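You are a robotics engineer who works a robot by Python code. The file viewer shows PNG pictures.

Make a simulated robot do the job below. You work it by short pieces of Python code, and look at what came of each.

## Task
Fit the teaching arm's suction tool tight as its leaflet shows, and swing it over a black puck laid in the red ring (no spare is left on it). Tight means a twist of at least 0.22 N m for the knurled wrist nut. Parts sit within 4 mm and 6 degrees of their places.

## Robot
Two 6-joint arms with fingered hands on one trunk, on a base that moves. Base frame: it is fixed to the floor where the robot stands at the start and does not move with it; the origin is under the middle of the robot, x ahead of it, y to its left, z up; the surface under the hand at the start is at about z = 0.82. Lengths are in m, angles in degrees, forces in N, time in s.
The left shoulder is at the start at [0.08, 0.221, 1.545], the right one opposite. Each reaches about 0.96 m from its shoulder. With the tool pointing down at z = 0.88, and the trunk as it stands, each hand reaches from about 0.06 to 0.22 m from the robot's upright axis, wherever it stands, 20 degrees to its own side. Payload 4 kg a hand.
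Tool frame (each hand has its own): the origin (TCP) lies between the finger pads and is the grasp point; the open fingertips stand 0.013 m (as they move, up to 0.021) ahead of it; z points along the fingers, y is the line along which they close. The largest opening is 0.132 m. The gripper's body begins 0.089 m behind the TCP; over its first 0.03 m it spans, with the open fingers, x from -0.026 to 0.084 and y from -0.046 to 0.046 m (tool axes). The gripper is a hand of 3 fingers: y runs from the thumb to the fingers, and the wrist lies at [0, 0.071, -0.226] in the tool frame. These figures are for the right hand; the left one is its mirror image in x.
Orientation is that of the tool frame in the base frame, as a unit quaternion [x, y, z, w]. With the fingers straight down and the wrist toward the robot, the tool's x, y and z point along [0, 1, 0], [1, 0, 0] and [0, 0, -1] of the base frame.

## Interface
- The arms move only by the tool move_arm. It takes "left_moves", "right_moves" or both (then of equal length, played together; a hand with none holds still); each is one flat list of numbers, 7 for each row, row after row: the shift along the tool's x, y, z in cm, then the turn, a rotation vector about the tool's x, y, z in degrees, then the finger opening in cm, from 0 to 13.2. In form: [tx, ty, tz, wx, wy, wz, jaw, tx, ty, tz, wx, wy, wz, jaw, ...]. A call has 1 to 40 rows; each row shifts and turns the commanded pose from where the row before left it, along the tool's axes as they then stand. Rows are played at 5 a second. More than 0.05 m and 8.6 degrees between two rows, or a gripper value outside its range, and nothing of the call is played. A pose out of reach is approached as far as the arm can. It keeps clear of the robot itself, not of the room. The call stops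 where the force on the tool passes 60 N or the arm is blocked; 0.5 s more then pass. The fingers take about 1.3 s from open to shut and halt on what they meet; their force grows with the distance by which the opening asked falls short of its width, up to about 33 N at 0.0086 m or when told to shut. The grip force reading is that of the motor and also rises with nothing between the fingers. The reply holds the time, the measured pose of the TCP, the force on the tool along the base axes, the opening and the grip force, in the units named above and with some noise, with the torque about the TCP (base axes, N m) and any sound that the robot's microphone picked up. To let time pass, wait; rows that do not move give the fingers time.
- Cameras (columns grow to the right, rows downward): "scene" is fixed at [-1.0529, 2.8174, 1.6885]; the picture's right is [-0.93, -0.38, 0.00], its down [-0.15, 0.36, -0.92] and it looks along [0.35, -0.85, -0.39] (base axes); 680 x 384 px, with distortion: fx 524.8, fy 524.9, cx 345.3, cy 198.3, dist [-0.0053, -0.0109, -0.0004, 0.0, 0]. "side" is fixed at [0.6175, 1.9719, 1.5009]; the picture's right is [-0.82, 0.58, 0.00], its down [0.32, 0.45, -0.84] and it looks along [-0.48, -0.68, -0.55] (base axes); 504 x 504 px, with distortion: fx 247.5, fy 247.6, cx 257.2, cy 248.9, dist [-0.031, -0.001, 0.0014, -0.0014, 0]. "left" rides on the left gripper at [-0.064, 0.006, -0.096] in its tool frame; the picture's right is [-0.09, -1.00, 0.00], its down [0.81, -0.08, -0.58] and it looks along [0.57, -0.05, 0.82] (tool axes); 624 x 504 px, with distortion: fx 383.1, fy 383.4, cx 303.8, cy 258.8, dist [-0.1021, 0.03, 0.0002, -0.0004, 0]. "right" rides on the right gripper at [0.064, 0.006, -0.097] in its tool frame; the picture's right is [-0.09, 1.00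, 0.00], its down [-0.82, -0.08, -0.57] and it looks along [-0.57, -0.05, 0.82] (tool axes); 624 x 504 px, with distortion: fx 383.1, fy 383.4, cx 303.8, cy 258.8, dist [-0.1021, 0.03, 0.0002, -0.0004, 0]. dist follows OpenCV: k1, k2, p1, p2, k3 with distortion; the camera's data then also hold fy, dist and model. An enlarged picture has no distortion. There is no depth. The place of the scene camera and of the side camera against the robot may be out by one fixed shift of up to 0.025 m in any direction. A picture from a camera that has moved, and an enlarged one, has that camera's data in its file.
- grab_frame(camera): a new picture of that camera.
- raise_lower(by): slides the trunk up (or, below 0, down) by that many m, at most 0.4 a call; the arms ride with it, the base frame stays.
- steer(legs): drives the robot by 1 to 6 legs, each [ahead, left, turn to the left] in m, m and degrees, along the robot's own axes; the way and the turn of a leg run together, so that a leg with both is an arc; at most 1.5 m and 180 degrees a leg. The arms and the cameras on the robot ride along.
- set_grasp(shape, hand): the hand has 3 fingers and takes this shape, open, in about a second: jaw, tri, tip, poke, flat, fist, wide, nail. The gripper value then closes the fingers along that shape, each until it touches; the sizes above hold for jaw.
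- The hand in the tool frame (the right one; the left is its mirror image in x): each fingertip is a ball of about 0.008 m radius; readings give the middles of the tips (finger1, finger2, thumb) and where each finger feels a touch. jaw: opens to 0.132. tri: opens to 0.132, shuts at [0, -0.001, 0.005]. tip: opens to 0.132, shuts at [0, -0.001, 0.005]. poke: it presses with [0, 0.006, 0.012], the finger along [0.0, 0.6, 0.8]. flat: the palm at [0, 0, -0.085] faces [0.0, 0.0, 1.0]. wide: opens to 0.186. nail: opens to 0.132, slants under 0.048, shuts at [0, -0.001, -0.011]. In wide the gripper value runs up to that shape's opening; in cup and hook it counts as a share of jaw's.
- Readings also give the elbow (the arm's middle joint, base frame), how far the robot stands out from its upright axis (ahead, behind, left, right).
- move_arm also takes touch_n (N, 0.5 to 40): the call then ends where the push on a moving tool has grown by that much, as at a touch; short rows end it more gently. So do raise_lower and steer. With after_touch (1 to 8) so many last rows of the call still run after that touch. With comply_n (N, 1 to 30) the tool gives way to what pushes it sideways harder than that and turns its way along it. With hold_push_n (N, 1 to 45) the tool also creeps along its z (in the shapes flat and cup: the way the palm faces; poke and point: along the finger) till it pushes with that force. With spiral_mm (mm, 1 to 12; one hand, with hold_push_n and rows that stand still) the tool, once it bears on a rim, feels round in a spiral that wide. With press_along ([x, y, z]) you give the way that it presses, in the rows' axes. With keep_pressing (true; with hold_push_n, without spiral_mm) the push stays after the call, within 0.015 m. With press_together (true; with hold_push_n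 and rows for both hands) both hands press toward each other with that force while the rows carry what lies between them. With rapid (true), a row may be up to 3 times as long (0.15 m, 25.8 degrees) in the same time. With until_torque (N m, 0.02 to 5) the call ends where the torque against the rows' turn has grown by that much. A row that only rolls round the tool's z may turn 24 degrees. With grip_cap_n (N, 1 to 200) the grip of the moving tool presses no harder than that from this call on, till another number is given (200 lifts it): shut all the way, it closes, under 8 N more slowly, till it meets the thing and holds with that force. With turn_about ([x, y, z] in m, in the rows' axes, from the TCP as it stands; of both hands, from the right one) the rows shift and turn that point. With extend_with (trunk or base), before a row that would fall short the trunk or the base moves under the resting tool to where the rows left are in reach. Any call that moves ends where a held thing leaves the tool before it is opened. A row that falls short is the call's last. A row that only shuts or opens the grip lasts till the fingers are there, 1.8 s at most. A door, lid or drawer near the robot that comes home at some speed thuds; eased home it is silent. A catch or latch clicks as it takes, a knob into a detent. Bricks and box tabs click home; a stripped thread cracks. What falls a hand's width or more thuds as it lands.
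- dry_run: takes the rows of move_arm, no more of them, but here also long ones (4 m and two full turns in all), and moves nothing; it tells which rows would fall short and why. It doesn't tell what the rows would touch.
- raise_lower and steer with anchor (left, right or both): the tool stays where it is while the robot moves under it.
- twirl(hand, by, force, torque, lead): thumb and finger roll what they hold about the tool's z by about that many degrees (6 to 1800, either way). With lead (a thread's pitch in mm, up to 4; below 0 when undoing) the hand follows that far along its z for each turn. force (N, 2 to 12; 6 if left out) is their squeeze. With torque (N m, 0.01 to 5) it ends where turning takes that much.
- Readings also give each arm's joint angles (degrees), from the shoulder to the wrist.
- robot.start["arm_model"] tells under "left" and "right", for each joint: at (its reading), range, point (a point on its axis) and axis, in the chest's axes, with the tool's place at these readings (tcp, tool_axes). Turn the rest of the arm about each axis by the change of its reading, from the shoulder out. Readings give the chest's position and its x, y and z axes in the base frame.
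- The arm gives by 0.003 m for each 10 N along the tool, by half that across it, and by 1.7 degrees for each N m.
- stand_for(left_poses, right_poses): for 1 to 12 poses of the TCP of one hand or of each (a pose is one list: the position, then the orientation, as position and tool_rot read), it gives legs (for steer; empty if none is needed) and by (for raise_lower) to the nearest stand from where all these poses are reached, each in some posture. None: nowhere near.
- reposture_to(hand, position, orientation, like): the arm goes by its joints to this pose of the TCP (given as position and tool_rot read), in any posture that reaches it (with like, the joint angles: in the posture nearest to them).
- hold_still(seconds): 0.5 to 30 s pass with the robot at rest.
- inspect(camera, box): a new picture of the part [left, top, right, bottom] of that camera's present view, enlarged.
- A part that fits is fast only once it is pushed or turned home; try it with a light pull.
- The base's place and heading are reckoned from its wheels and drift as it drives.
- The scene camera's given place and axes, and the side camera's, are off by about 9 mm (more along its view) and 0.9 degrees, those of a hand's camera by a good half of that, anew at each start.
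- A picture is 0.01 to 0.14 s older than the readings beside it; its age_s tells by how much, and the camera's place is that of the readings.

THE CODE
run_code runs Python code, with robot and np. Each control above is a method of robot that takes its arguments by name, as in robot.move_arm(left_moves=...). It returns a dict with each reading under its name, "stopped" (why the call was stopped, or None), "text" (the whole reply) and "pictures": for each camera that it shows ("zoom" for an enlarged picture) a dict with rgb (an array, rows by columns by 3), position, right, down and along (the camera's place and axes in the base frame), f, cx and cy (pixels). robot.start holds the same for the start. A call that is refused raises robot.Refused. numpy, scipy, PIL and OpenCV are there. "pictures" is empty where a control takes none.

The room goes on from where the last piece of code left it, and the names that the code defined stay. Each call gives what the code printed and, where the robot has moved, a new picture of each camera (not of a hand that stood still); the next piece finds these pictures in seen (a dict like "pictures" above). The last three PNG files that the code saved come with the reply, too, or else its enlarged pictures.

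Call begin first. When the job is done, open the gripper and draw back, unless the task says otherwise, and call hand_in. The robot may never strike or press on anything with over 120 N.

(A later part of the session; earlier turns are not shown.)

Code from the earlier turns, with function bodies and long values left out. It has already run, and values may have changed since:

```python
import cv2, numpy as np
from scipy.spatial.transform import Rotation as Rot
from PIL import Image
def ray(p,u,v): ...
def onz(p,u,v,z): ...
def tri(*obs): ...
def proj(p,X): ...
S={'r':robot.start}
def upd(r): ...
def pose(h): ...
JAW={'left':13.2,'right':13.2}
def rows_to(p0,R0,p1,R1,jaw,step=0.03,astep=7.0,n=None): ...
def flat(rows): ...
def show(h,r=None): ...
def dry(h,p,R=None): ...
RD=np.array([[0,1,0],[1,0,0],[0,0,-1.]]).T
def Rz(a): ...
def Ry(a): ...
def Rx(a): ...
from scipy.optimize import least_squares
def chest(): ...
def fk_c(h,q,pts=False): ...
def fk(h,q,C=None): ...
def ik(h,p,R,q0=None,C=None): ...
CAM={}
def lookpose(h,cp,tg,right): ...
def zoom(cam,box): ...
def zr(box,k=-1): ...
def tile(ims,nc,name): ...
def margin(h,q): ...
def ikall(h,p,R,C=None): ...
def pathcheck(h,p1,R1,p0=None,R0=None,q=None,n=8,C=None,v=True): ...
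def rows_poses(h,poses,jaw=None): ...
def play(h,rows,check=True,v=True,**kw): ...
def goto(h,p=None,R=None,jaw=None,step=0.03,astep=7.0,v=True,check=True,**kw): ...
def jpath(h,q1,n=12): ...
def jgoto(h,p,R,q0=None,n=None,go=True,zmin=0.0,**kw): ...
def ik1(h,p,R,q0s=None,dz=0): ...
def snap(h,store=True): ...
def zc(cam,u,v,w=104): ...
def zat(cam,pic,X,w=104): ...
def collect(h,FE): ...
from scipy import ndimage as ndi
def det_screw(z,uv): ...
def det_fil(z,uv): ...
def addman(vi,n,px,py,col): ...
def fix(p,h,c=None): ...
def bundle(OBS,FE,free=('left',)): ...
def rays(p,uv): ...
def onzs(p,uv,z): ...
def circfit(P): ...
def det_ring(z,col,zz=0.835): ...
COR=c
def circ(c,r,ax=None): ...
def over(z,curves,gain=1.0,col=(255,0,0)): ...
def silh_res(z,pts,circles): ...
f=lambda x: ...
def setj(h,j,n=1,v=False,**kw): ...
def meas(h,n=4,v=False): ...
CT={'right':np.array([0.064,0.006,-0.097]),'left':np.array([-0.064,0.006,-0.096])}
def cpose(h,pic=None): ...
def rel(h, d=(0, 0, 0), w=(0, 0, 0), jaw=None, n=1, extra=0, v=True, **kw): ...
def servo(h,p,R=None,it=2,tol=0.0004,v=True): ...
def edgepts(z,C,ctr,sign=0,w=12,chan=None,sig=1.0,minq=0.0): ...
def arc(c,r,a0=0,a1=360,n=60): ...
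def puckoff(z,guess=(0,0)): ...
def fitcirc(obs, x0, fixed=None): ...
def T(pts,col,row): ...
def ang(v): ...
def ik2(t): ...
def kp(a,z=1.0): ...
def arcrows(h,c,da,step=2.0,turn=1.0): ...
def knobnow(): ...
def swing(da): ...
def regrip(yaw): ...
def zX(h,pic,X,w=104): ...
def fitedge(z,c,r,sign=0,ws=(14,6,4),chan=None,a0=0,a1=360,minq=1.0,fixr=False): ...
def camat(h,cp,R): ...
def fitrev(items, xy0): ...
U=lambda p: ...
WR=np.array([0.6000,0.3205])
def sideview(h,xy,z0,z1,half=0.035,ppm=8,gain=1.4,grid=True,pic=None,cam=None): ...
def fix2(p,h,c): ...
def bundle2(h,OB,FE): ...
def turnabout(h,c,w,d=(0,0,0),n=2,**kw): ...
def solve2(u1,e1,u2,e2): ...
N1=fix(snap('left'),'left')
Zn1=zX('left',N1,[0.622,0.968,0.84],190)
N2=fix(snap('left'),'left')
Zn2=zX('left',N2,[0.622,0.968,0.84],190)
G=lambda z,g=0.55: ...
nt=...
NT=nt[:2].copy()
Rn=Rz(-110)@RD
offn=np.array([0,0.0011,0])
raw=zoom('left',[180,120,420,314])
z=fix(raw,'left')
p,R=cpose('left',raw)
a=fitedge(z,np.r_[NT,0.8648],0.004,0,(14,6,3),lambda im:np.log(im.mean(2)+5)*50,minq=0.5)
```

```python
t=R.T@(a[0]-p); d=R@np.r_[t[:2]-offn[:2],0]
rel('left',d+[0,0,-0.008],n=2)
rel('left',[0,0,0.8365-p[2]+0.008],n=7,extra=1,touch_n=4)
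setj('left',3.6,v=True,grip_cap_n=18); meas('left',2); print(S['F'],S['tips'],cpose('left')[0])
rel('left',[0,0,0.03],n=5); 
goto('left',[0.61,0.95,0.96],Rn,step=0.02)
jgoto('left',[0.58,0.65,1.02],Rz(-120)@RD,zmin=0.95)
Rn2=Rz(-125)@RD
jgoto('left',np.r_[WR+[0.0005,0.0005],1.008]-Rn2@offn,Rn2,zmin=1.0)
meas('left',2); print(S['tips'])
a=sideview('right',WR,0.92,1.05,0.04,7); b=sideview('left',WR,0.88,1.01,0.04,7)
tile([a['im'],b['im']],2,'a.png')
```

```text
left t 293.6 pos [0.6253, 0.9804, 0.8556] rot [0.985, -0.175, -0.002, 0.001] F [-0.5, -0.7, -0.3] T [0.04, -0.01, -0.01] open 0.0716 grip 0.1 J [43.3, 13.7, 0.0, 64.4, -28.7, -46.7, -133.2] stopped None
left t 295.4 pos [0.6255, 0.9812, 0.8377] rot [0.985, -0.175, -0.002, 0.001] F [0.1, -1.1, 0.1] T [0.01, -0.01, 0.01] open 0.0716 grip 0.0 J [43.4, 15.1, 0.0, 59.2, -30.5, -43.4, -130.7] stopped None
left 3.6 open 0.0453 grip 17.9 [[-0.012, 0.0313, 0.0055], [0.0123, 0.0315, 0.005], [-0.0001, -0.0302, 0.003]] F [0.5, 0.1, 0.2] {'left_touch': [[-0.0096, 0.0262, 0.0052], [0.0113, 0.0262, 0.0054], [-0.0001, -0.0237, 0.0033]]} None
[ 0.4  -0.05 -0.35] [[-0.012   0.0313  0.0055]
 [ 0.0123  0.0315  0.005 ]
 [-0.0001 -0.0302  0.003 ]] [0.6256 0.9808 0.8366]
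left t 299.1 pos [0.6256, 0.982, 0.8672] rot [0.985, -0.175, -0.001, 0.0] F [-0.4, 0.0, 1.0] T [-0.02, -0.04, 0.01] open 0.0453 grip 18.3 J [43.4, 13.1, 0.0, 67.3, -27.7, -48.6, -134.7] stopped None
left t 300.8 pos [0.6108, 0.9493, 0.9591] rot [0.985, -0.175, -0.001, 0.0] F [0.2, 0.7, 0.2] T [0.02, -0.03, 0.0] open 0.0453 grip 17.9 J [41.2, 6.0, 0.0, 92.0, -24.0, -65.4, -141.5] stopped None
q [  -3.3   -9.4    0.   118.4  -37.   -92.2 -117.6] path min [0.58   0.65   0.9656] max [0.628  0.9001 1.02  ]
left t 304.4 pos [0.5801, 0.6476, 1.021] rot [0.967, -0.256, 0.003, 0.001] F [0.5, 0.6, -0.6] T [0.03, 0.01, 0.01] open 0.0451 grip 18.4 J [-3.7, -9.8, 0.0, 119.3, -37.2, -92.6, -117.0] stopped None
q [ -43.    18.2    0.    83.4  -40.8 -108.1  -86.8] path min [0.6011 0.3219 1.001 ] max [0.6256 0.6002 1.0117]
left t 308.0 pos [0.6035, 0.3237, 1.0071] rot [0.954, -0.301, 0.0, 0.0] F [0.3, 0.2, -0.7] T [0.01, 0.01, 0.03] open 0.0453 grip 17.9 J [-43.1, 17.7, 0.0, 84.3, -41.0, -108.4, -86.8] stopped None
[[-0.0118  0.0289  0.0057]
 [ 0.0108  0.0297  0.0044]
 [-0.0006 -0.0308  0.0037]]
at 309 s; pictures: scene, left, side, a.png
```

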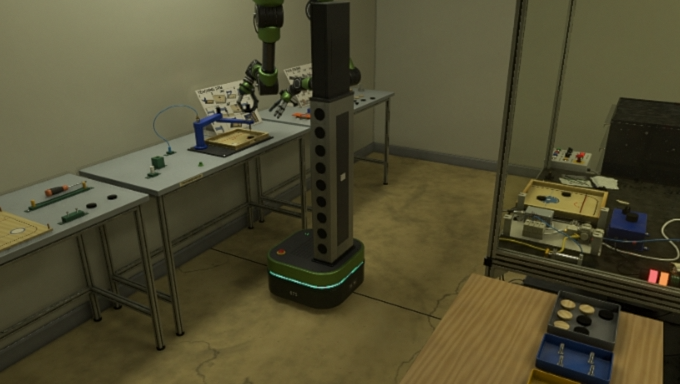

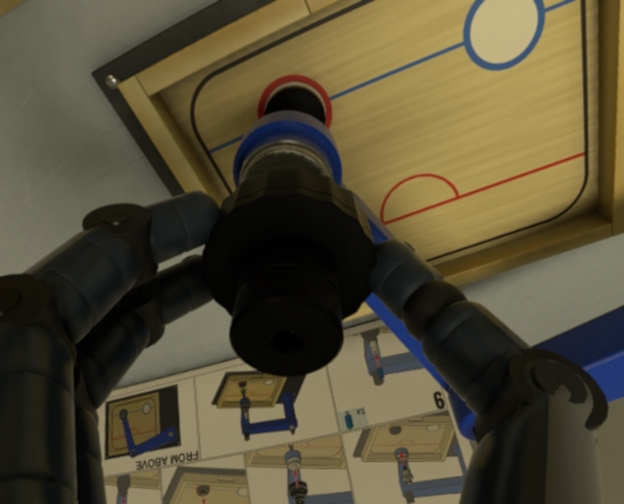

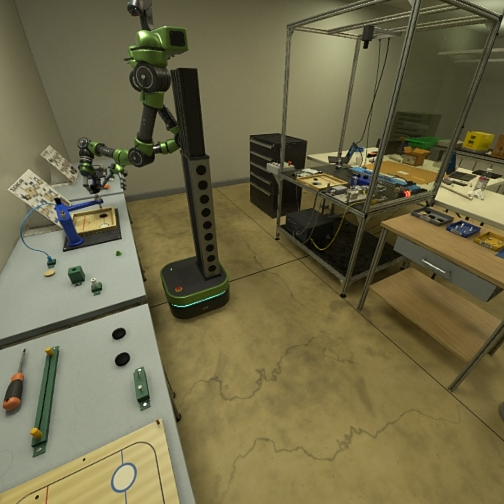

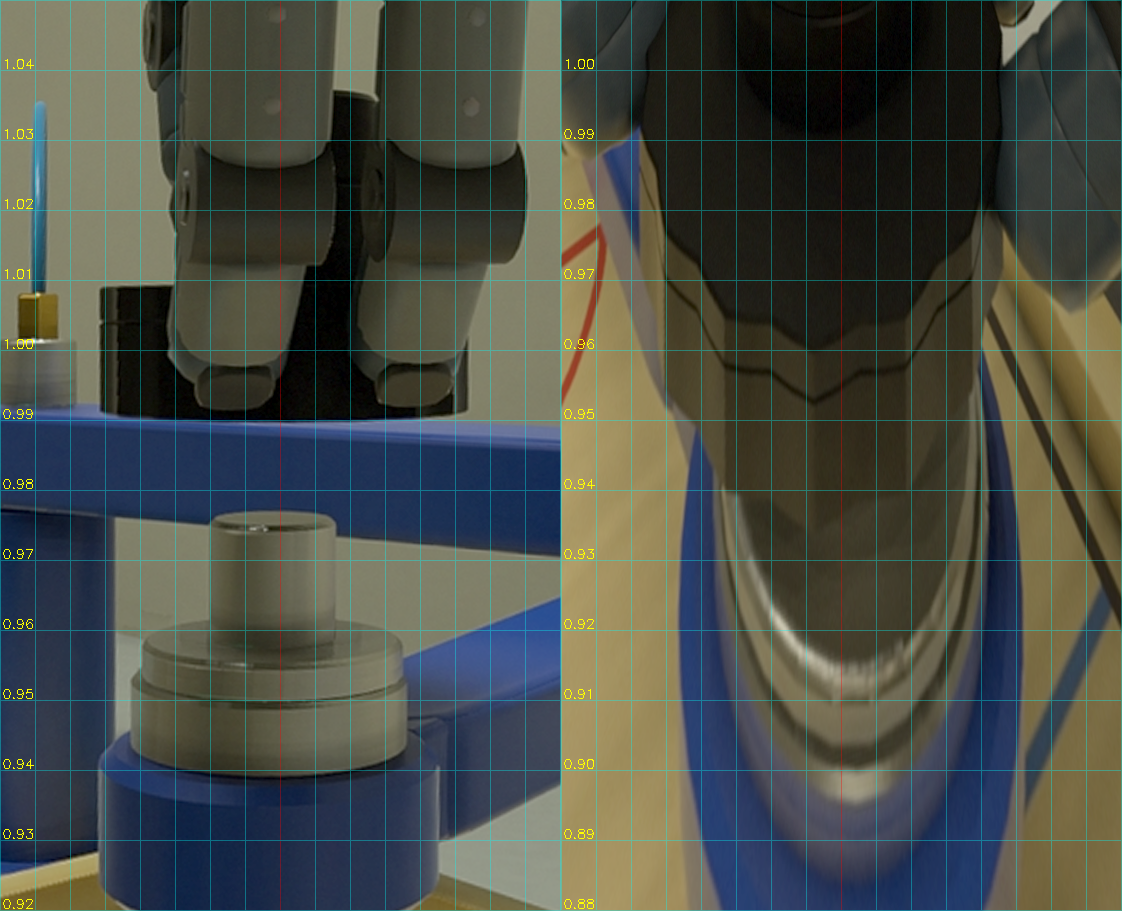

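```python
d=solve2(a['u'],2.1,b['u'],-4.0); print(b['u'],d)
rel('left',d+[0,0,-0.011],n=4,extra=2,touch_n=3); meas('left',1)
a=sideview('right',WR,0.92,1.03,0.04,7); b=sideview('left',WR,0.88,1.03,0.04,7)
tile([a['im'],b['im']],2,'a.png')
```

```text
[-0.5806 -0.8142  0.    ] [-0.0047 -0.0015  0.    ]
left t 310.3 pos [0.5979, 0.3227, 0.9962] rot [0.954, -0.301, -0.001, 0.0] F [-0.2, 0.5, 0.3] T [0.03, -0.01, 0.02] open 0.0453 grip 17.7 J [-43.6, 17.1, 0.0, 83.3, -40.7, -107.4, -85.3] stopped None
at 311 s; pictures: scene, left, side, a.png
```

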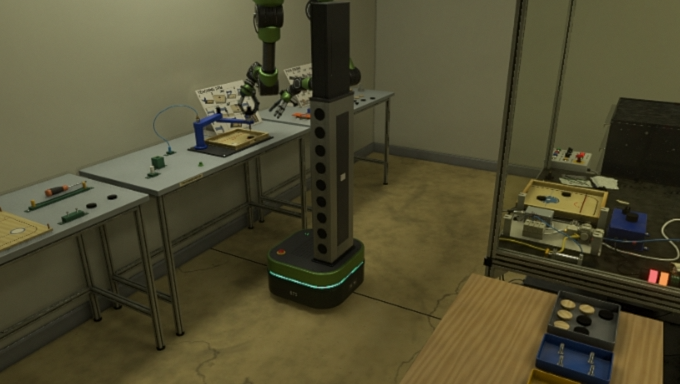

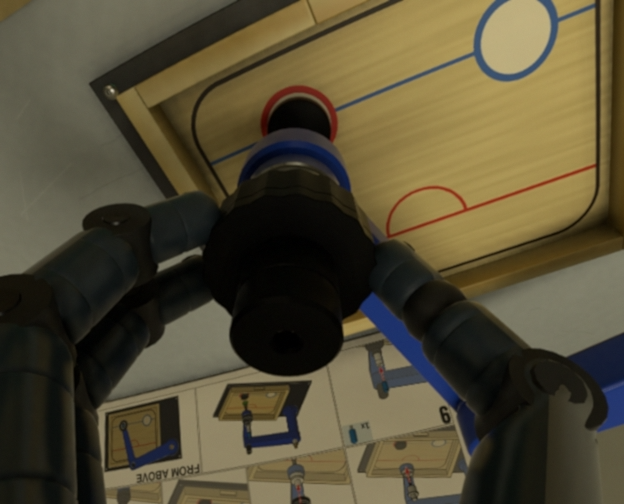

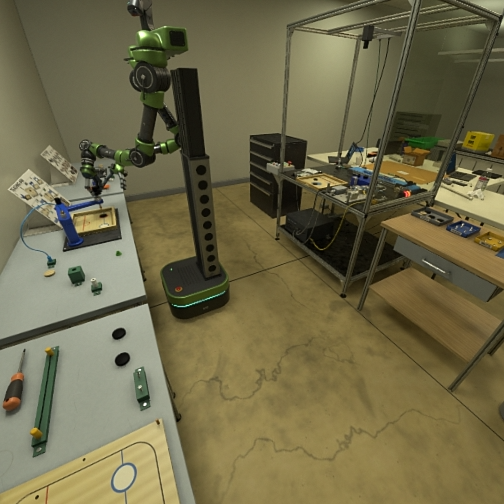

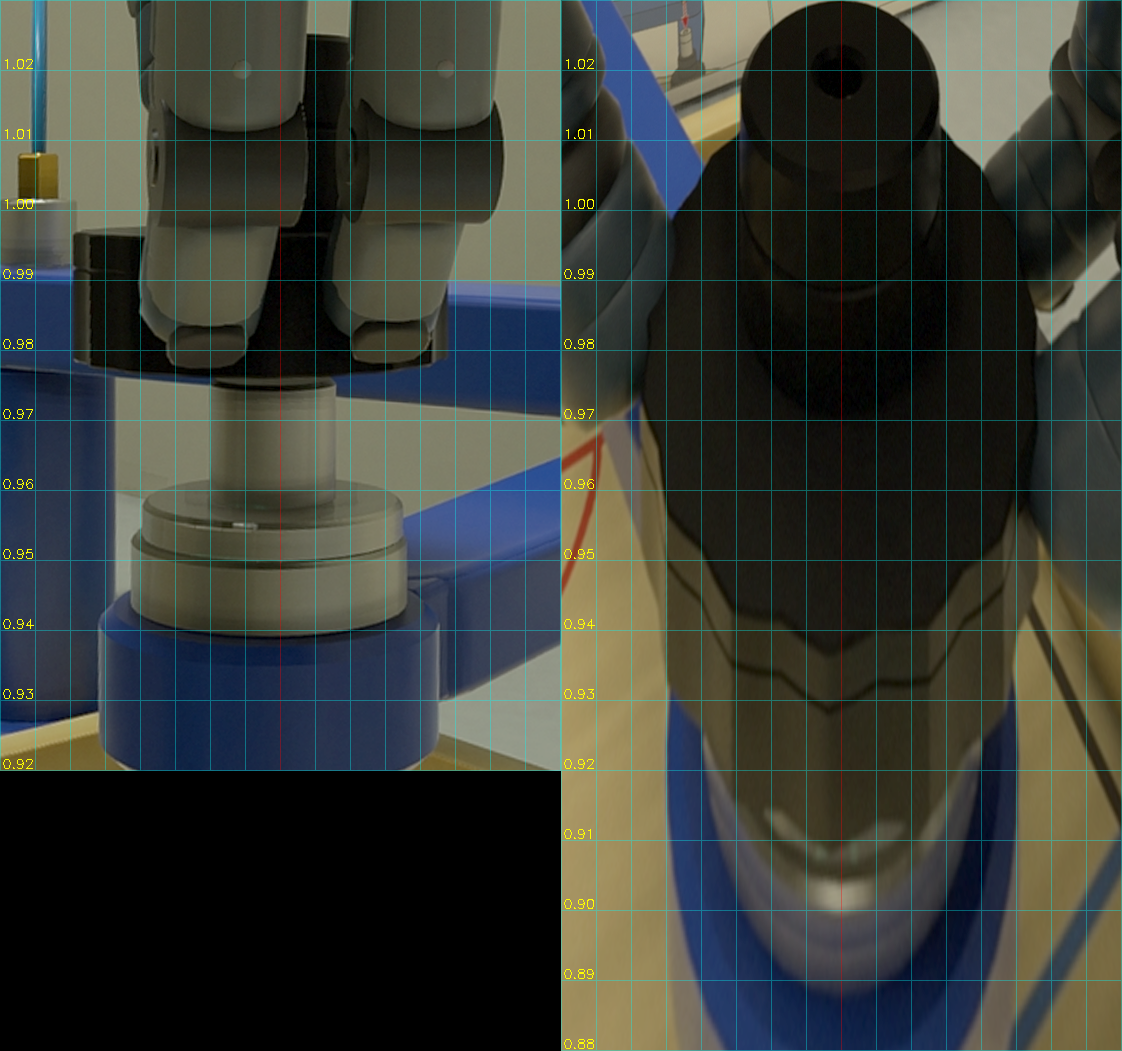

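```python
d=solve2(a['u'],-1.2,b['u'],-0.2)
rel('left',d+[0,0,-0.008],n=4,extra=2,touch_n=3); meas('left',1)
a=sideview('right',WR,0.92,1.02,0.04,7); b=sideview('left',WR,0.88,1.02,0.04,7)
tile([a['im'],b['im']],2,'a.png')
```

```text
left t 312.2 pos [0.5985, 0.3221, 0.9887] rot [0.954, -0.3, -0.001, 0.0] F [-0.1, 0.0, -0.6] T [0.0, -0.01, 0.02] open 0.0453 grip 17.9 J [-43.6, 17.3, 0.0, 81.7, -40.4, -106.5, -84.4] stopped None
at 313 s; pictures: scene, left, side, a.png
```

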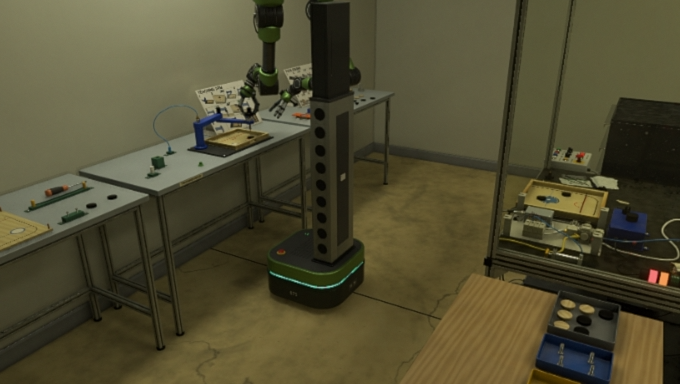

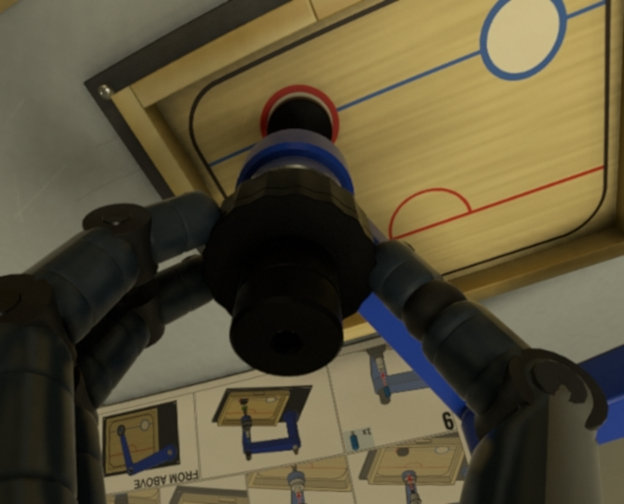

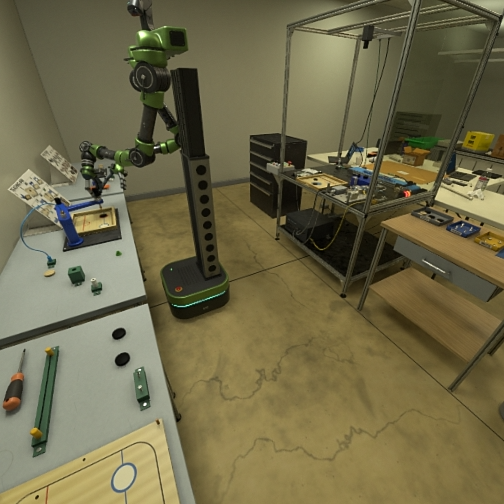

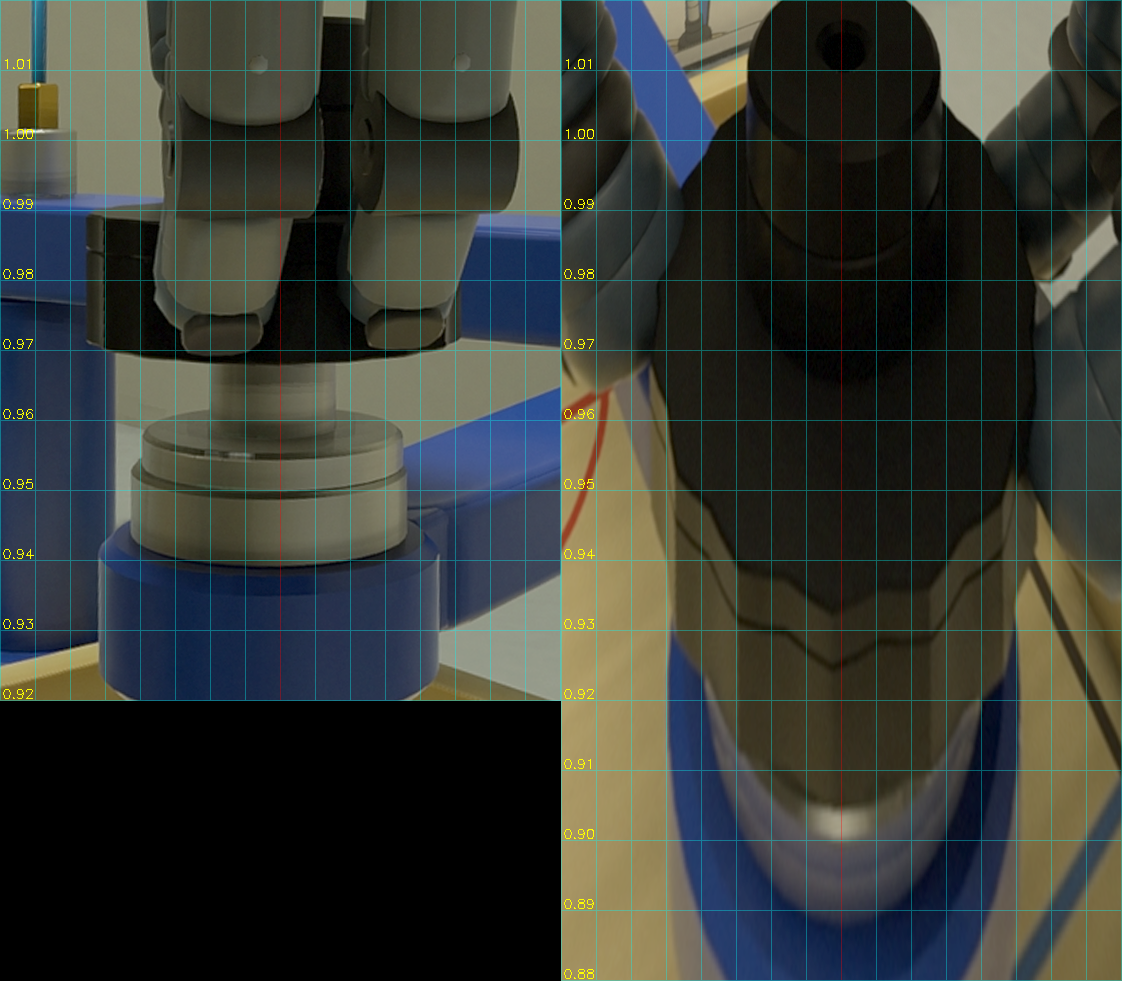

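```python
r=rel('left',[0,0,-0.028],n=20,touch_n=4); meas('left',3); print(S['F'],S['T'],S['tips'])
a=sideview('right',WR,0.91,1.01,0.04,7)
Image.fromarray(a['im']).save('a.png')
```

```text
left t 316.8 pos [0.5984, 0.322, 0.9686] rot [0.954, -0.3, -0.001, -0.001] F [1.1, 0.5, 0.7] T [0.01, -0.06, 0.0] open 0.0454 grip 18.0 J [-43.7, 17.2, 0.0, 78.5, -39.9, -104.0, -82.1] stopped stopped in row 18 (left hand): the force on the tool changed by as much as was asked; the commanded pose now lies on the row's line, as far along as the tool got
[1.2    1.2667 0.6   ] [ 0.01   -0.0133  0.0067] [[-0.0121  0.0297  0.005 ]
 [ 0.0121  0.03    0.0046]
 [-0.0006 -0.0308  0.0037]]
at 318 s; pictures: scene, left, side, a.png
```

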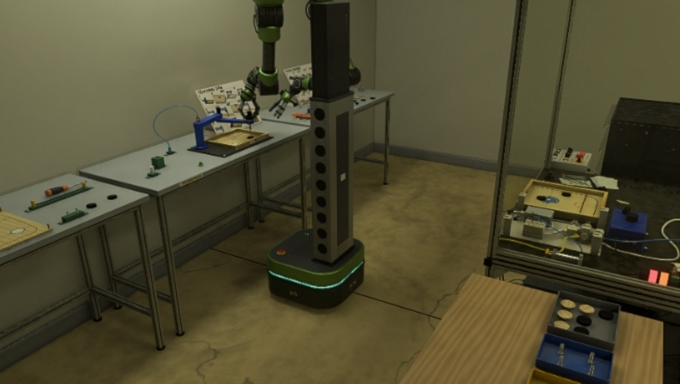

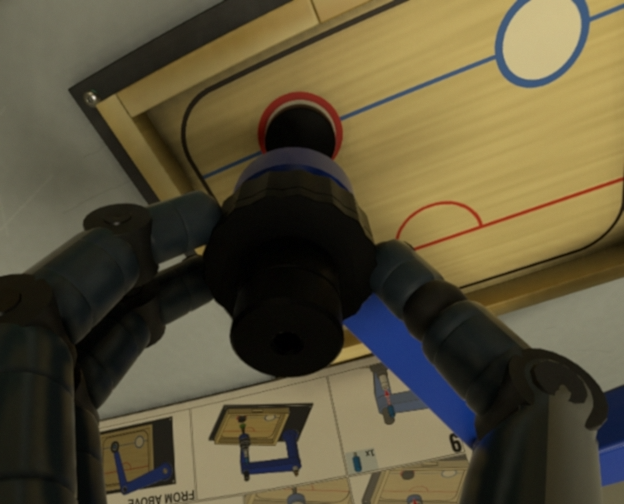

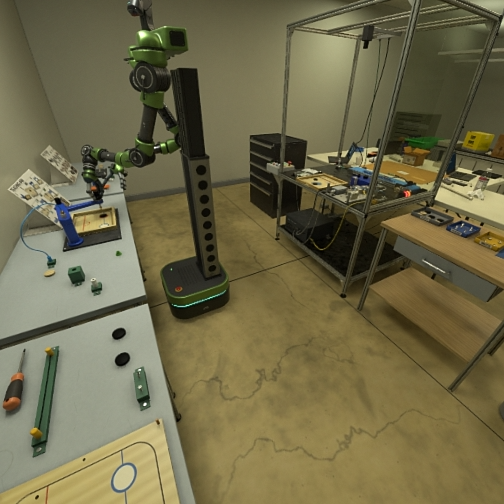

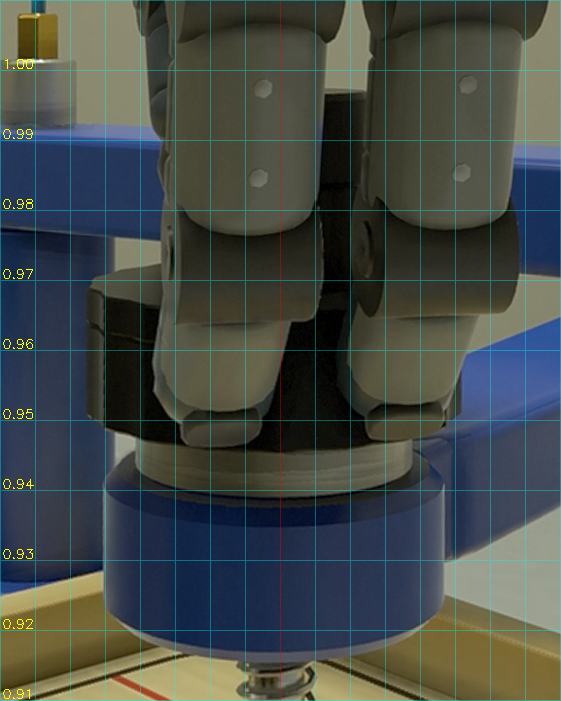

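```python
def yaw(h='left'):
    R=pose(h)[1]; a=np.degrees(np.arctan2(R[1,1],R[0,1])); return a-360 if (h=='left' and a>60) else a
def twist(deg,step=5,**kw):
    n=int(np.ceil(abs(deg)/step)); rows=[[0,0,0,0,0,deg/n,JAW['left']]]*n
    r=upd(robot.move_arm(left_moves=flat(rows),turn_about=[0,0.0011,0],**kw))
    ex=[l for l in r['text'].split('\n') if any(w in l for w in('allow','sound','click','crack','heard','stopped','went','torque')) and not l.startswith('right')]
    print('yaw',round(yaw(),1),'pos',r['left_position'],'F',r['left_ft_force'],'open',r['left_opening'],'J',r['left_joint angles'][4:],ex)
    return r
print(yaw())
r=twist(40,hold_push_n=4,until_torque=0.18)
r=twist(40,hold_push_n=4,until_torque=0.18)
meas('left',3); print(S['F'],S['T'])
a=sideview('right',WR,0.91,1.01,0.04,7)
Image.fromarray(a['im']).save('a.png')
```

```text
-124.9129925149792
yaw -165.0 pos [0.5997, 0.3219, 0.9689] F [3.6, 2.1, 4.1] open 0.0449 J [-36.2, -80.6, -115.2] ['left_torque: [-0.02, 0.02, 0.03]', "left joints allow a turn about the tool's z of: [50.0, -60.0]"]
yaw -204.9 pos [0.5979, 0.3217, 0.9678] F [3.5, 1.8, 3.8] open 0.0449 J [-14.4, -62.1, -158.0] ['left_torque: [-0.02, -0.05, 0.05]', "left joints allow a turn about the tool's z of: [10.0, -100.0]"]
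[3.     2.2667 2.8   ] [-0.0033 -0.0033  0.0167]
at 324 s; pictures: scene, left, side, a.png
```

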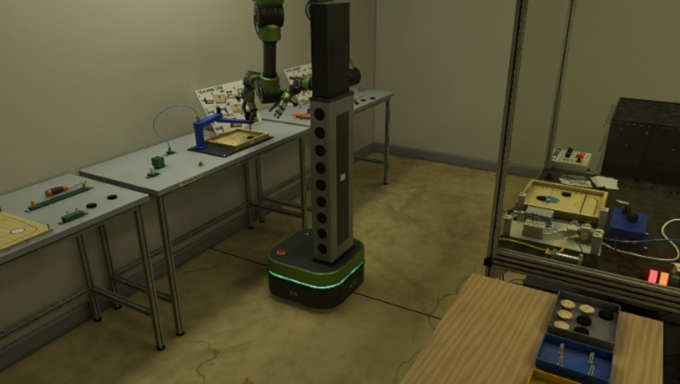

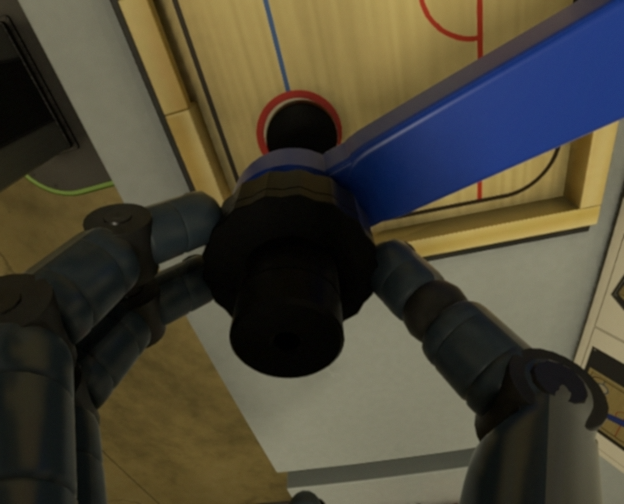

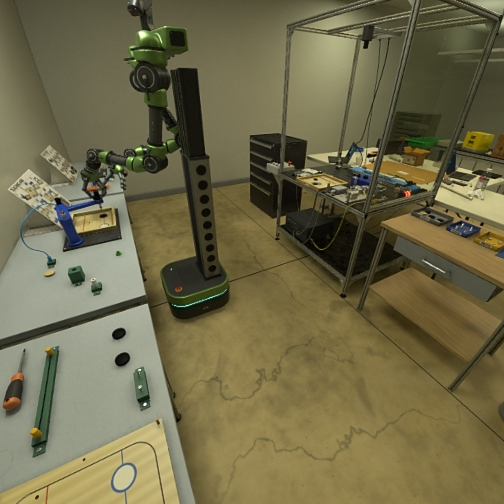

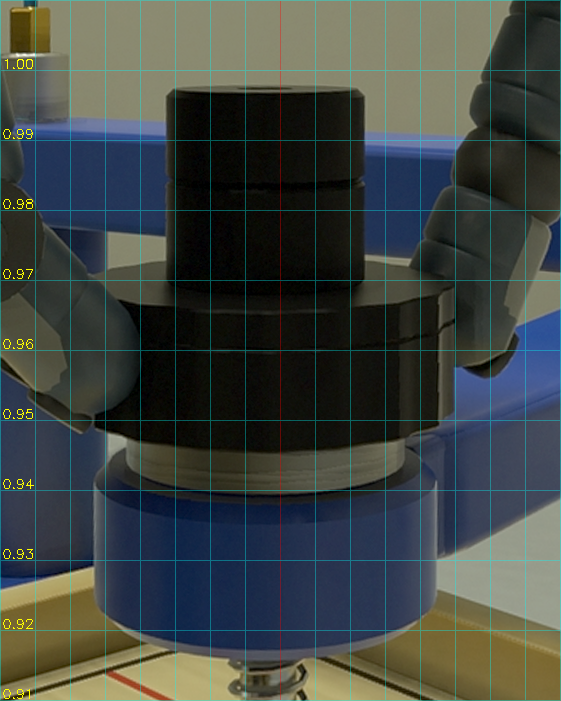

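```python
def nutgap(show_=False):
    a=sideview('right',WR,0.905,1.005,0.04,10,grid=False); g=cv2.GaussianBlur(a['raw'],(0,0),1.2).astype(float)
    blue=(g[...,2]-g[...,0])>12
    cols=np.where(blue[760:800].mean(0)>0.8)[0]
    row=g[780]; 
    # lateral centre from the nipple-free collar edges, heights from the middle columns
    lum=g.mean(2); c0=int(np.median(cols)) if len(cols) else 400
    d=np.gradient(lum[:,360:400].mean(1)); top=60+np.argmin(d[60:200])
    bb=np.gradient((g[...,2]-g[...,0])[:,360:400].mean(1)); bot=850+np.argmin(bb[850:950])
    return round(1.005-top/1e4,4),round(1.005-bot/1e4,4),round((bot-top)/10,1)
def nullF(h='left',k=0.00035):
    meas(h,2); F=S['F'].copy(); F[2]=0
    if np.linalg.norm(F)>1.3: rel(h,F*k,n=1,extra=1,v=False); meas(h,1)
    return F
def back(to=-114,dz=0.0):
    setj('left',6.4); twist_=yaw()-to
    n=int(np.ceil(abs(twist_)/12)); rows=[[0,0,-dz*100/n,0,0,twist_/n,6.4]]*n
    upd(robot.move_arm(left_moves=flat(rows)))
    r=setj('left',3.6,grip_cap_n=20)
    F=nullF(); print('regrip',r['left_opening'],r['left_grip_force'],F,S['F'],r['left_position'])
print(nutgap())
nullF(); print(S['F'])
for i in range(2):
    back(); r=twist(94,6,hold_push_n=4,until_torque=0.18); print(nutgap())
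    if r['stopped']: break
a=sideview('right',WR,0.91,1.01,0.04,7)
Image.fromarray(a['im']).save('a.png')
```

```text
(np.float64(0.9968), np.float64(0.9143), np.float64(82.5))
[2.  2.1 3. ]
regrip 0.0452 20.3 [1.4  2.25 0.  ] [ 0.2  1.9 -0.3] [0.5996, 0.3216, 0.9661]
yaw -207.9 pos [0.599, 0.3193, 0.9636] F [-1.7, -0.7, 3.4] open 0.0451 J [-12.5, -60.8, -161.3] ['left_torque: [0.0, 0.07, 0.07]', "left joints allow a turn about the tool's z of: [0.0, -100.0]"]
(np.float64(0.9963), np.float64(0.914), np.float64(82.3))
regrip 0.0462 19.9 [1.5  2.15 0.  ] [-1.8  0.1  0.1] [0.5996, 0.3214, 0.9611]
yaw -208.0 pos [0.601, 0.3184, 0.9606] F [-5.0, -3.3, 5.6] open 0.0456 J [-11.9, -59.9, -161.5] ['left_torque: [0.01, 0.09, 0.05]', "left joints allow a turn about the tool's z of: [0.0, -110.0]"]
(np.float64(0.9959), np.float64(0.9143), np.float64(81.6))
at 348 s; pictures: scene, left, side, a.png
```

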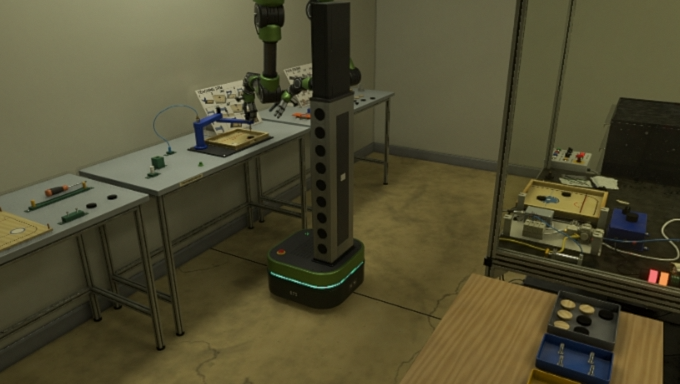

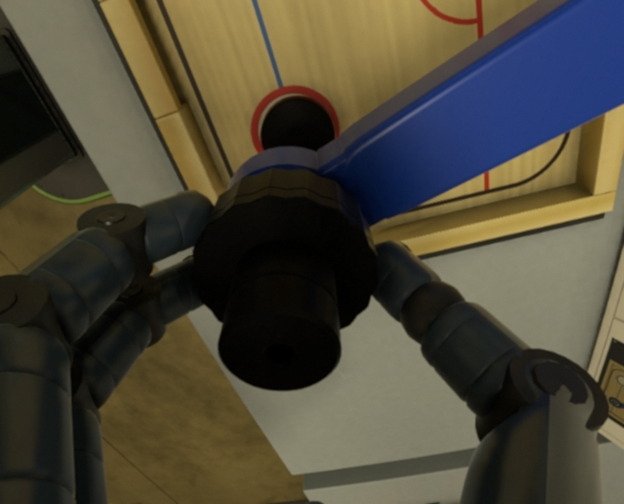

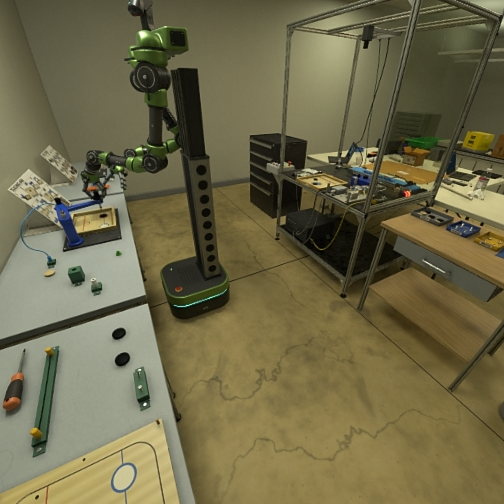

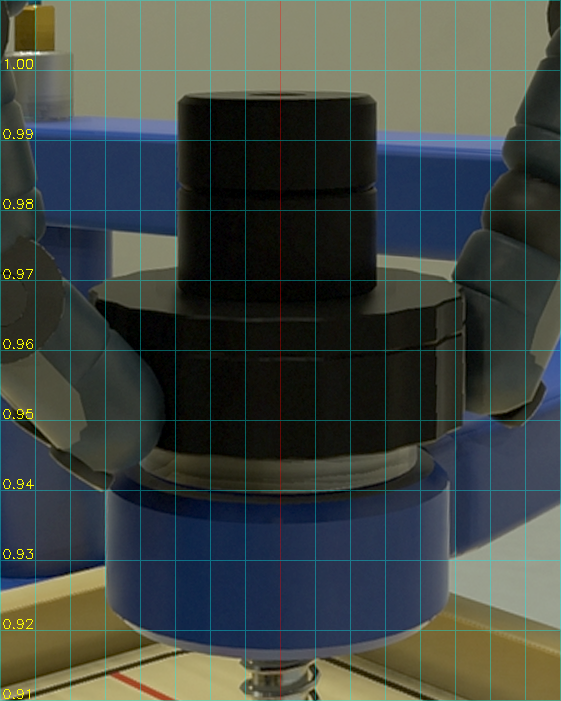

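```python
def nuttool(g=None,dbg=False):
    raw=zoom('left',[190,255,390,417]); z=fix(raw,'left'); p,R=cpose('left',raw)
    im=cv2.GaussianBlur(z['rgb'],(0,0),1.5).astype(float); lum=im.max(2)
    m=lum<28; lab,n=ndi.label(ndi.binary_opening(m,iterations=3)); i=lab[150,300]; m=ndi.binary_fill_holes(lab==i)
    cc=cv2.findContours(m.astype(np.uint8),0,1)[0][0][:,0].astype(float)
    ymax=cc[:,1].max(); sel=cc[(cc[:,1]>ymax-125)]
    def f(x):
        c=p+R@x; d=rays(z,sel); t=((c-z['position'])@R[:,2])/(d@R[:,2]); P=z['position']+d*t[:,None]
        return (np.linalg.norm(P-c,axis=1)-0.0134)*1000
    s=least_squares(f,[0,0.001,-0.03],x_scale=0.001,loss='cauchy',f_scale=0.1)
    if dbg: Image.fromarray(over(z,[circ(p+R@s.x,0.0134,R[:,2])],2)).save('b.png')
    return s.x,round(float(np.median(abs(s.fun))),3),p,R
setj('left',6.4); rel('left',[0,0,0.005],n=2)
tw=yaw()+114; upd(robot.move_arm(left_moves=flat([[0,0,0,0,0,tw/8,6.4]]*8))); meas('left',1)
x,e,p,R=nuttool(dbg=True); print(x,e,p,R[:,2])
```

```text
left t 351.5 pos [0.6012, 0.3185, 0.964] rot [-0.515, 0.857, 0.001, 0.001] F [1.0, 0.1, -0.1] T [0.01, 0.0, -0.04] open 0.0637 grip 0.0 J [-37.7, 5.1, 0.0, 93.7, -11.8, -60.4, -161.8] stopped None
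[ 0.0003 -0.0002 -0.027 ] 0.055 [0.6015 0.3179 0.9631] [-0.0066  0.0086 -0.9999]
at 354 s; pictures: scene, left, side, b.png
```

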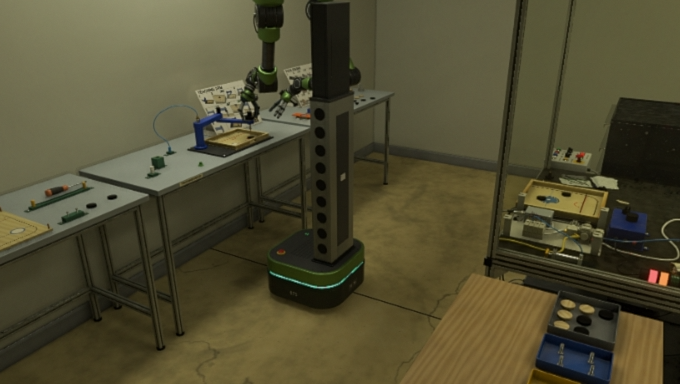

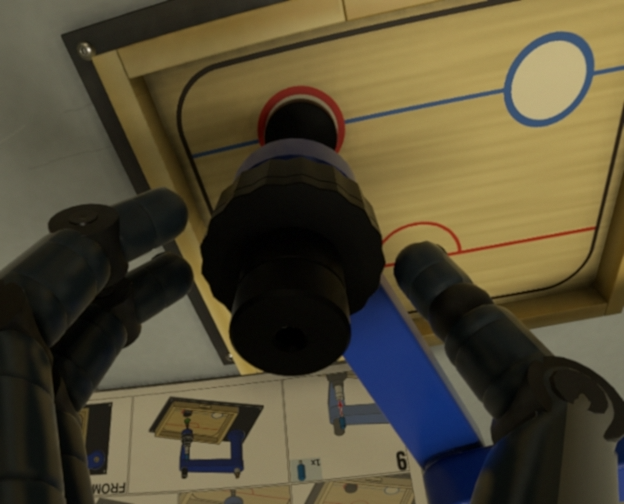

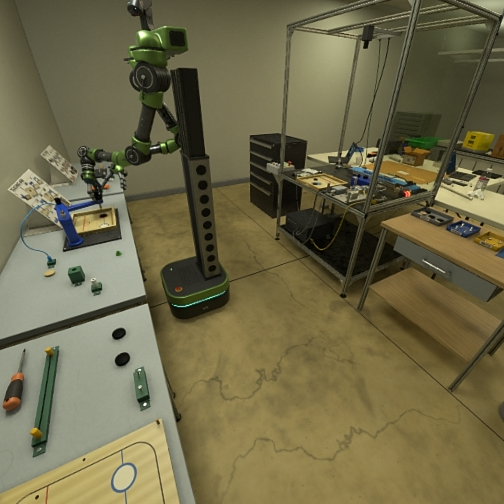

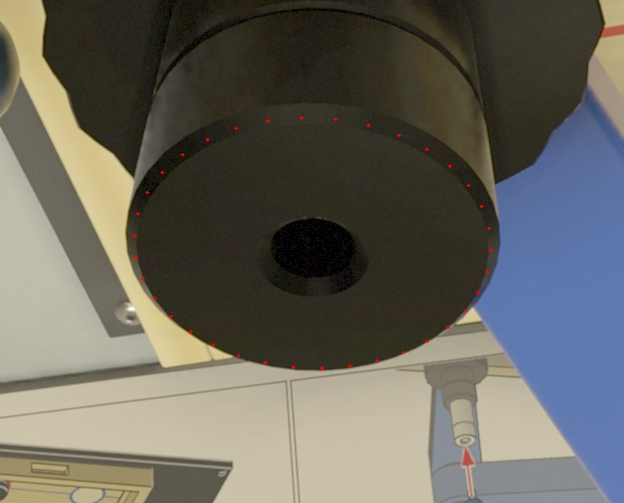

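```python
def toolofpic(z,h):
    Rc=Rot.from_matrix(np.stack([z['right'],z['down'],z['along']],1)).as_matrix()@Rot.from_rotvec(COR[h][3:]).as_matrix().T
    R=Rot.from_matrix(Rc@CAM[h][1].T).as_matrix(); return z['position']-Rc@COR[h][:3]-R@CT[h],R
def bossfit(z,x0,r=0.0126,dbg=None):
    p,R=toolofpic(z,'left'); x=np.array(x0,float)
    th=np.radians(np.linspace(-65,65,60))
    for w in(30,10,5):
        C=p+(x+r*np.c_[np.cos(th),np.sin(th),0*th])@R.T
        e,q=edgepts(z,C,p+R@x,1,w,lambda im:np.log(im.max(2)+8)*50,minq=1)
        th2=np.radians(np.r_[np.linspace(-100,-80,10),np.linspace(80,100,10)])
        def f(x):
            d=rays(z,e); c=p+R@x; t=((c-z['position'])@R[:,2])/(d@R[:,2]); P=z['position']+d*t[:,None]
            return (np.linalg.norm(P-c,axis=1)-r)*1000
        s=least_squares(f,x,x_scale=0.001,loss='cauchy',f_scale=0.05); x=s.x
    if dbg: Image.fromarray(over(z,[circ(p+R@x,r,R[:,2])],2)).save(dbg)
    return x,round(float(np.median(abs(s.fun))),3),len(e)
print(bossfit(b['z'],[0,0.0011,-0.028],dbg='a.png'))
z=fix(zoom('left',[190,255,390,417]),'left'); print(bossfit(z,[-0.003,0,-0.031],dbg='b.png'))
```

```text
(array([ 0.0013,  0.0007, -0.0271]), 0.002, 60)
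(array([-0.0023,  0.    , -0.0299]), 0.021, 60)
at 354 s; pictures: a.png, b.png
```

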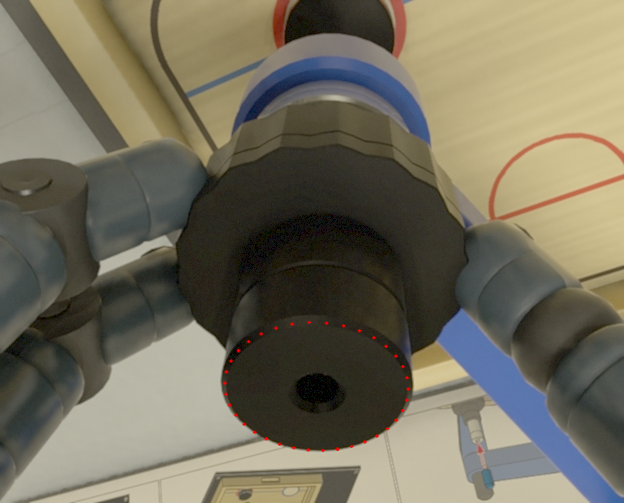

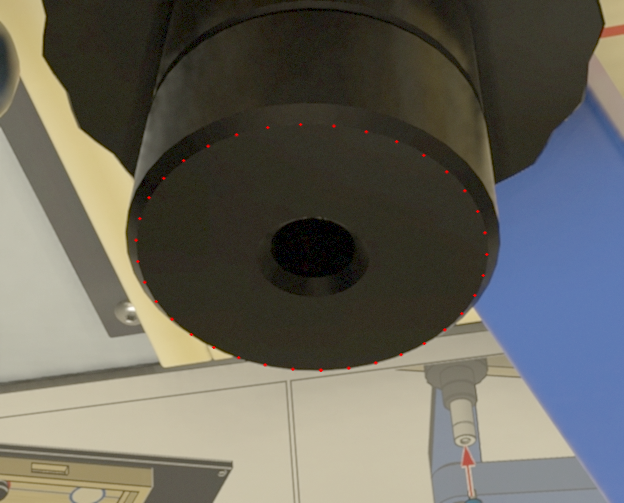

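```python
NREF=np.array([0,0.001,-0.028])
def centre_nut(yw=None,it=3):
    x=NREF.copy()
    for i in range(it):
        z=fix(zoom('left',[180,240,400,418]),'left'); x,e,n=bossfit(z,x,0.0124); p,R=toolofpic(z,'left')
        Rt=Rz(yaw() if yw is None else yw)@RD; w=np.degrees(Rot.from_matrix(Rt@R.T).as_rotvec())
        d=p+R@x-Rt@NREF-p
        if e>0.08 or np.linalg.norm(d)>0.009: raise RuntimeError(f'bad fit {x} {e}')
        if (np.linalg.norm(d[:2])<0.0007 and abs(d[2])<0.0015 and np.linalg.norm(w[:2])<0.5) or i==it-1: break
        rel('left',d,w,n=1,extra=2,v=False); x=NREF.copy()
    return x
def stroke(deg=94,tq=0.15,step=6):
    setj('left',6.4); tw=yaw()+114
    if abs(tw)>2:
        n=int(np.ceil(abs(tw)/12)); upd(robot.move_arm(left_moves=flat([[0,0,0,0,0,tw/n,6.4]]*n+[[0,0,0,0,0,0,6.4]]),turn_about=[0,0.001,0]))
    x=centre_nut(-114); r=setj('left',3.6,grip_cap_n=20); meas('left',1); T0=S['T']
    print('centred',x*1000,'F',S['F'])
    n=int(np.ceil(deg/step)); rows=[[0,0,0.05/n,0,0,deg/n,3.6]]*n
    r=upd(robot.move_arm(left_moves=flat(rows),turn_about=[float(x[0]),float(x[1]),0],until_torque=tq)); st_=r['stopped']
    meas('left',2); print('  yaw',round(yaw(),1),'F',S['F'],'T',S['T'],st_,[l for l in r['text'].split('\n') if 'sound' in l or 'crack' in l or 'click' in l],nutgap())
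    return st_
for i in range(4):
    if stroke(): break
a=sideview('right',WR,0.91,1.01,0.04,7)
Image.fromarray(a['im']).save('a.png')
```

```text
centred [  0.6237   1.2214 -28.0068] F [ 3.3  1.1 -0.7]
  yaw -207.9 F [ 1.55 -0.3  -0.6 ] T [ 0.01  -0.025  0.04 ] None [] (np.float64(0.9956), np.float64(0.915), np.float64(80.6))
centred [ -0.0796   0.959  -27.2912] F [1.6 0.4 0. ]
  yaw -208.3 F [-2.05 -1.    0.15] T [-0.01 -0.02  0.03] None [] (np.float64(0.9951), np.float64(0.9151), np.float64(80.0))
centred [  0.6721   0.5947 -28.2529] F [2.4 1.6 0. ]
  yaw -207.6 F [ 0.35 -0.05 -0.25] T [0.03 0.07 0.04] None [] (np.float64(0.9945), np.float64(0.915), np.float64(79.5))
centred [ -0.0121   0.9208 -28.1493] F [ 1.2  1.5 -0.8]
  yaw -208.2 F [ 3.35  0.2  -0.35] T [ 0.015 -0.04   0.01 ] None [] (np.float64(0.9939), np.float64(0.9149), np.float64(79.0))
at 395 s; pictures: scene, left, side, a.png
```

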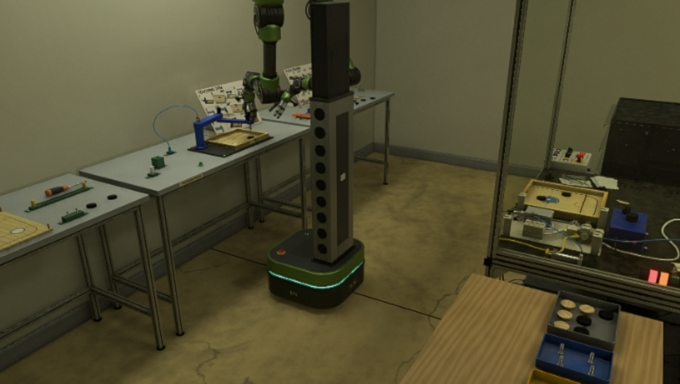

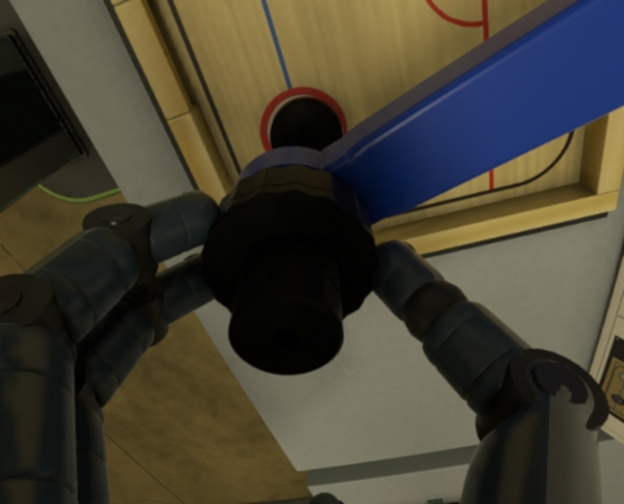

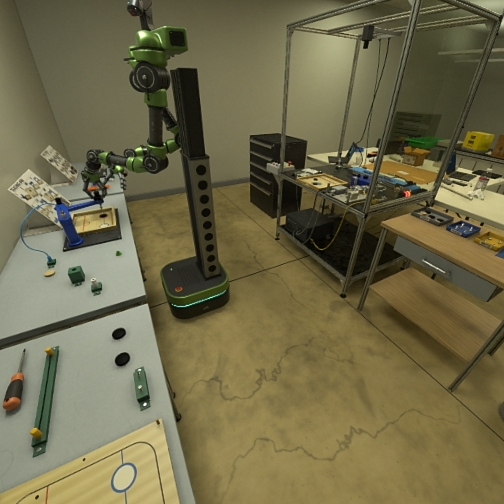

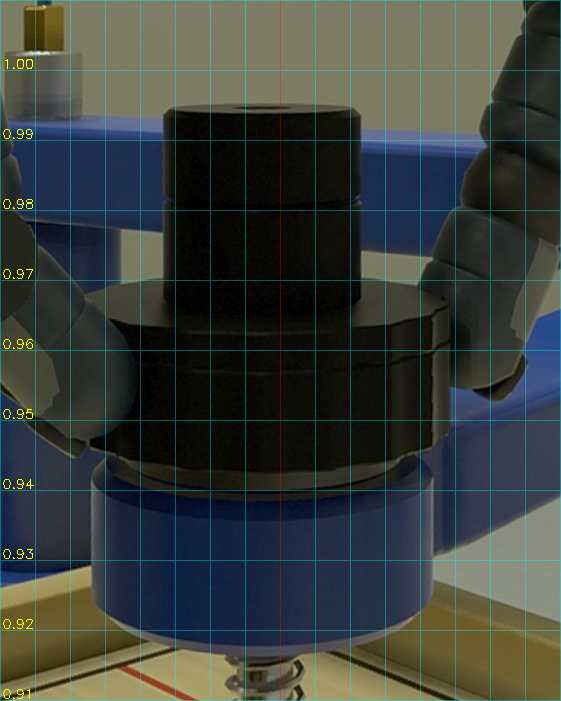

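```python
for i in range(6):
    if stroke(94,0.13,3): break
a=sideview('right',WR,0.91,1.01,0.04,7)
Image.fromarray(a['im']).save('a.png')
```

```text
centred [  0.2856   1.1964 -27.3123] F [0.1 0.9 0.7]
  yaw -208.2 F [ 1.1  -0.05 -0.3 ] T [-0.025 -0.085  0.03 ] None [] (np.float64(0.9933), np.float64(0.9147), np.float64(78.6))
centred [  0.0963   0.8804 -28.715 ] F [ 1.6  2.  -1.2]
  yaw -207.7 F [ 1.25 -0.05 -1.95] T [0.035 0.1   0.025] None [] (np.float64(0.9928), np.float64(0.9148), np.float64(78.0))
centred [ -0.6965   1.1317 -27.7274] F [0.5 2.1 0.4]
  yaw -208.3 F [3.5  1.55 0.  ] T [0.055 0.02  0.02 ] None [] (np.float64(0.9919), np.float64(0.914), np.float64(77.9))
centred [ -0.4363   0.869  -28.2189] F [1.5 1.2 0.1]
  yaw -207.9 F [ 1.95  2.35 -0.35] T [ 0.02  -0.03   0.035] None [] (np.float64(0.9913), np.float64(0.9165), np.float64(74.8))
centred [  0.3097   1.8064 -28.7686] F [-0.3 -0.5  0.7]
  yaw -189.5 F [ 1.15 -0.5  -0.4 ] T [ 0.015 -0.035 -0.01 ] stopped in row 27 (left hand): the torque grew by the amount asked; the commanded pose is now the measured one [] (np.float64(0.9909), np.float64(0.9137), np.float64(77.2))
at 465 s; pictures: scene, left, side, a.png
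```

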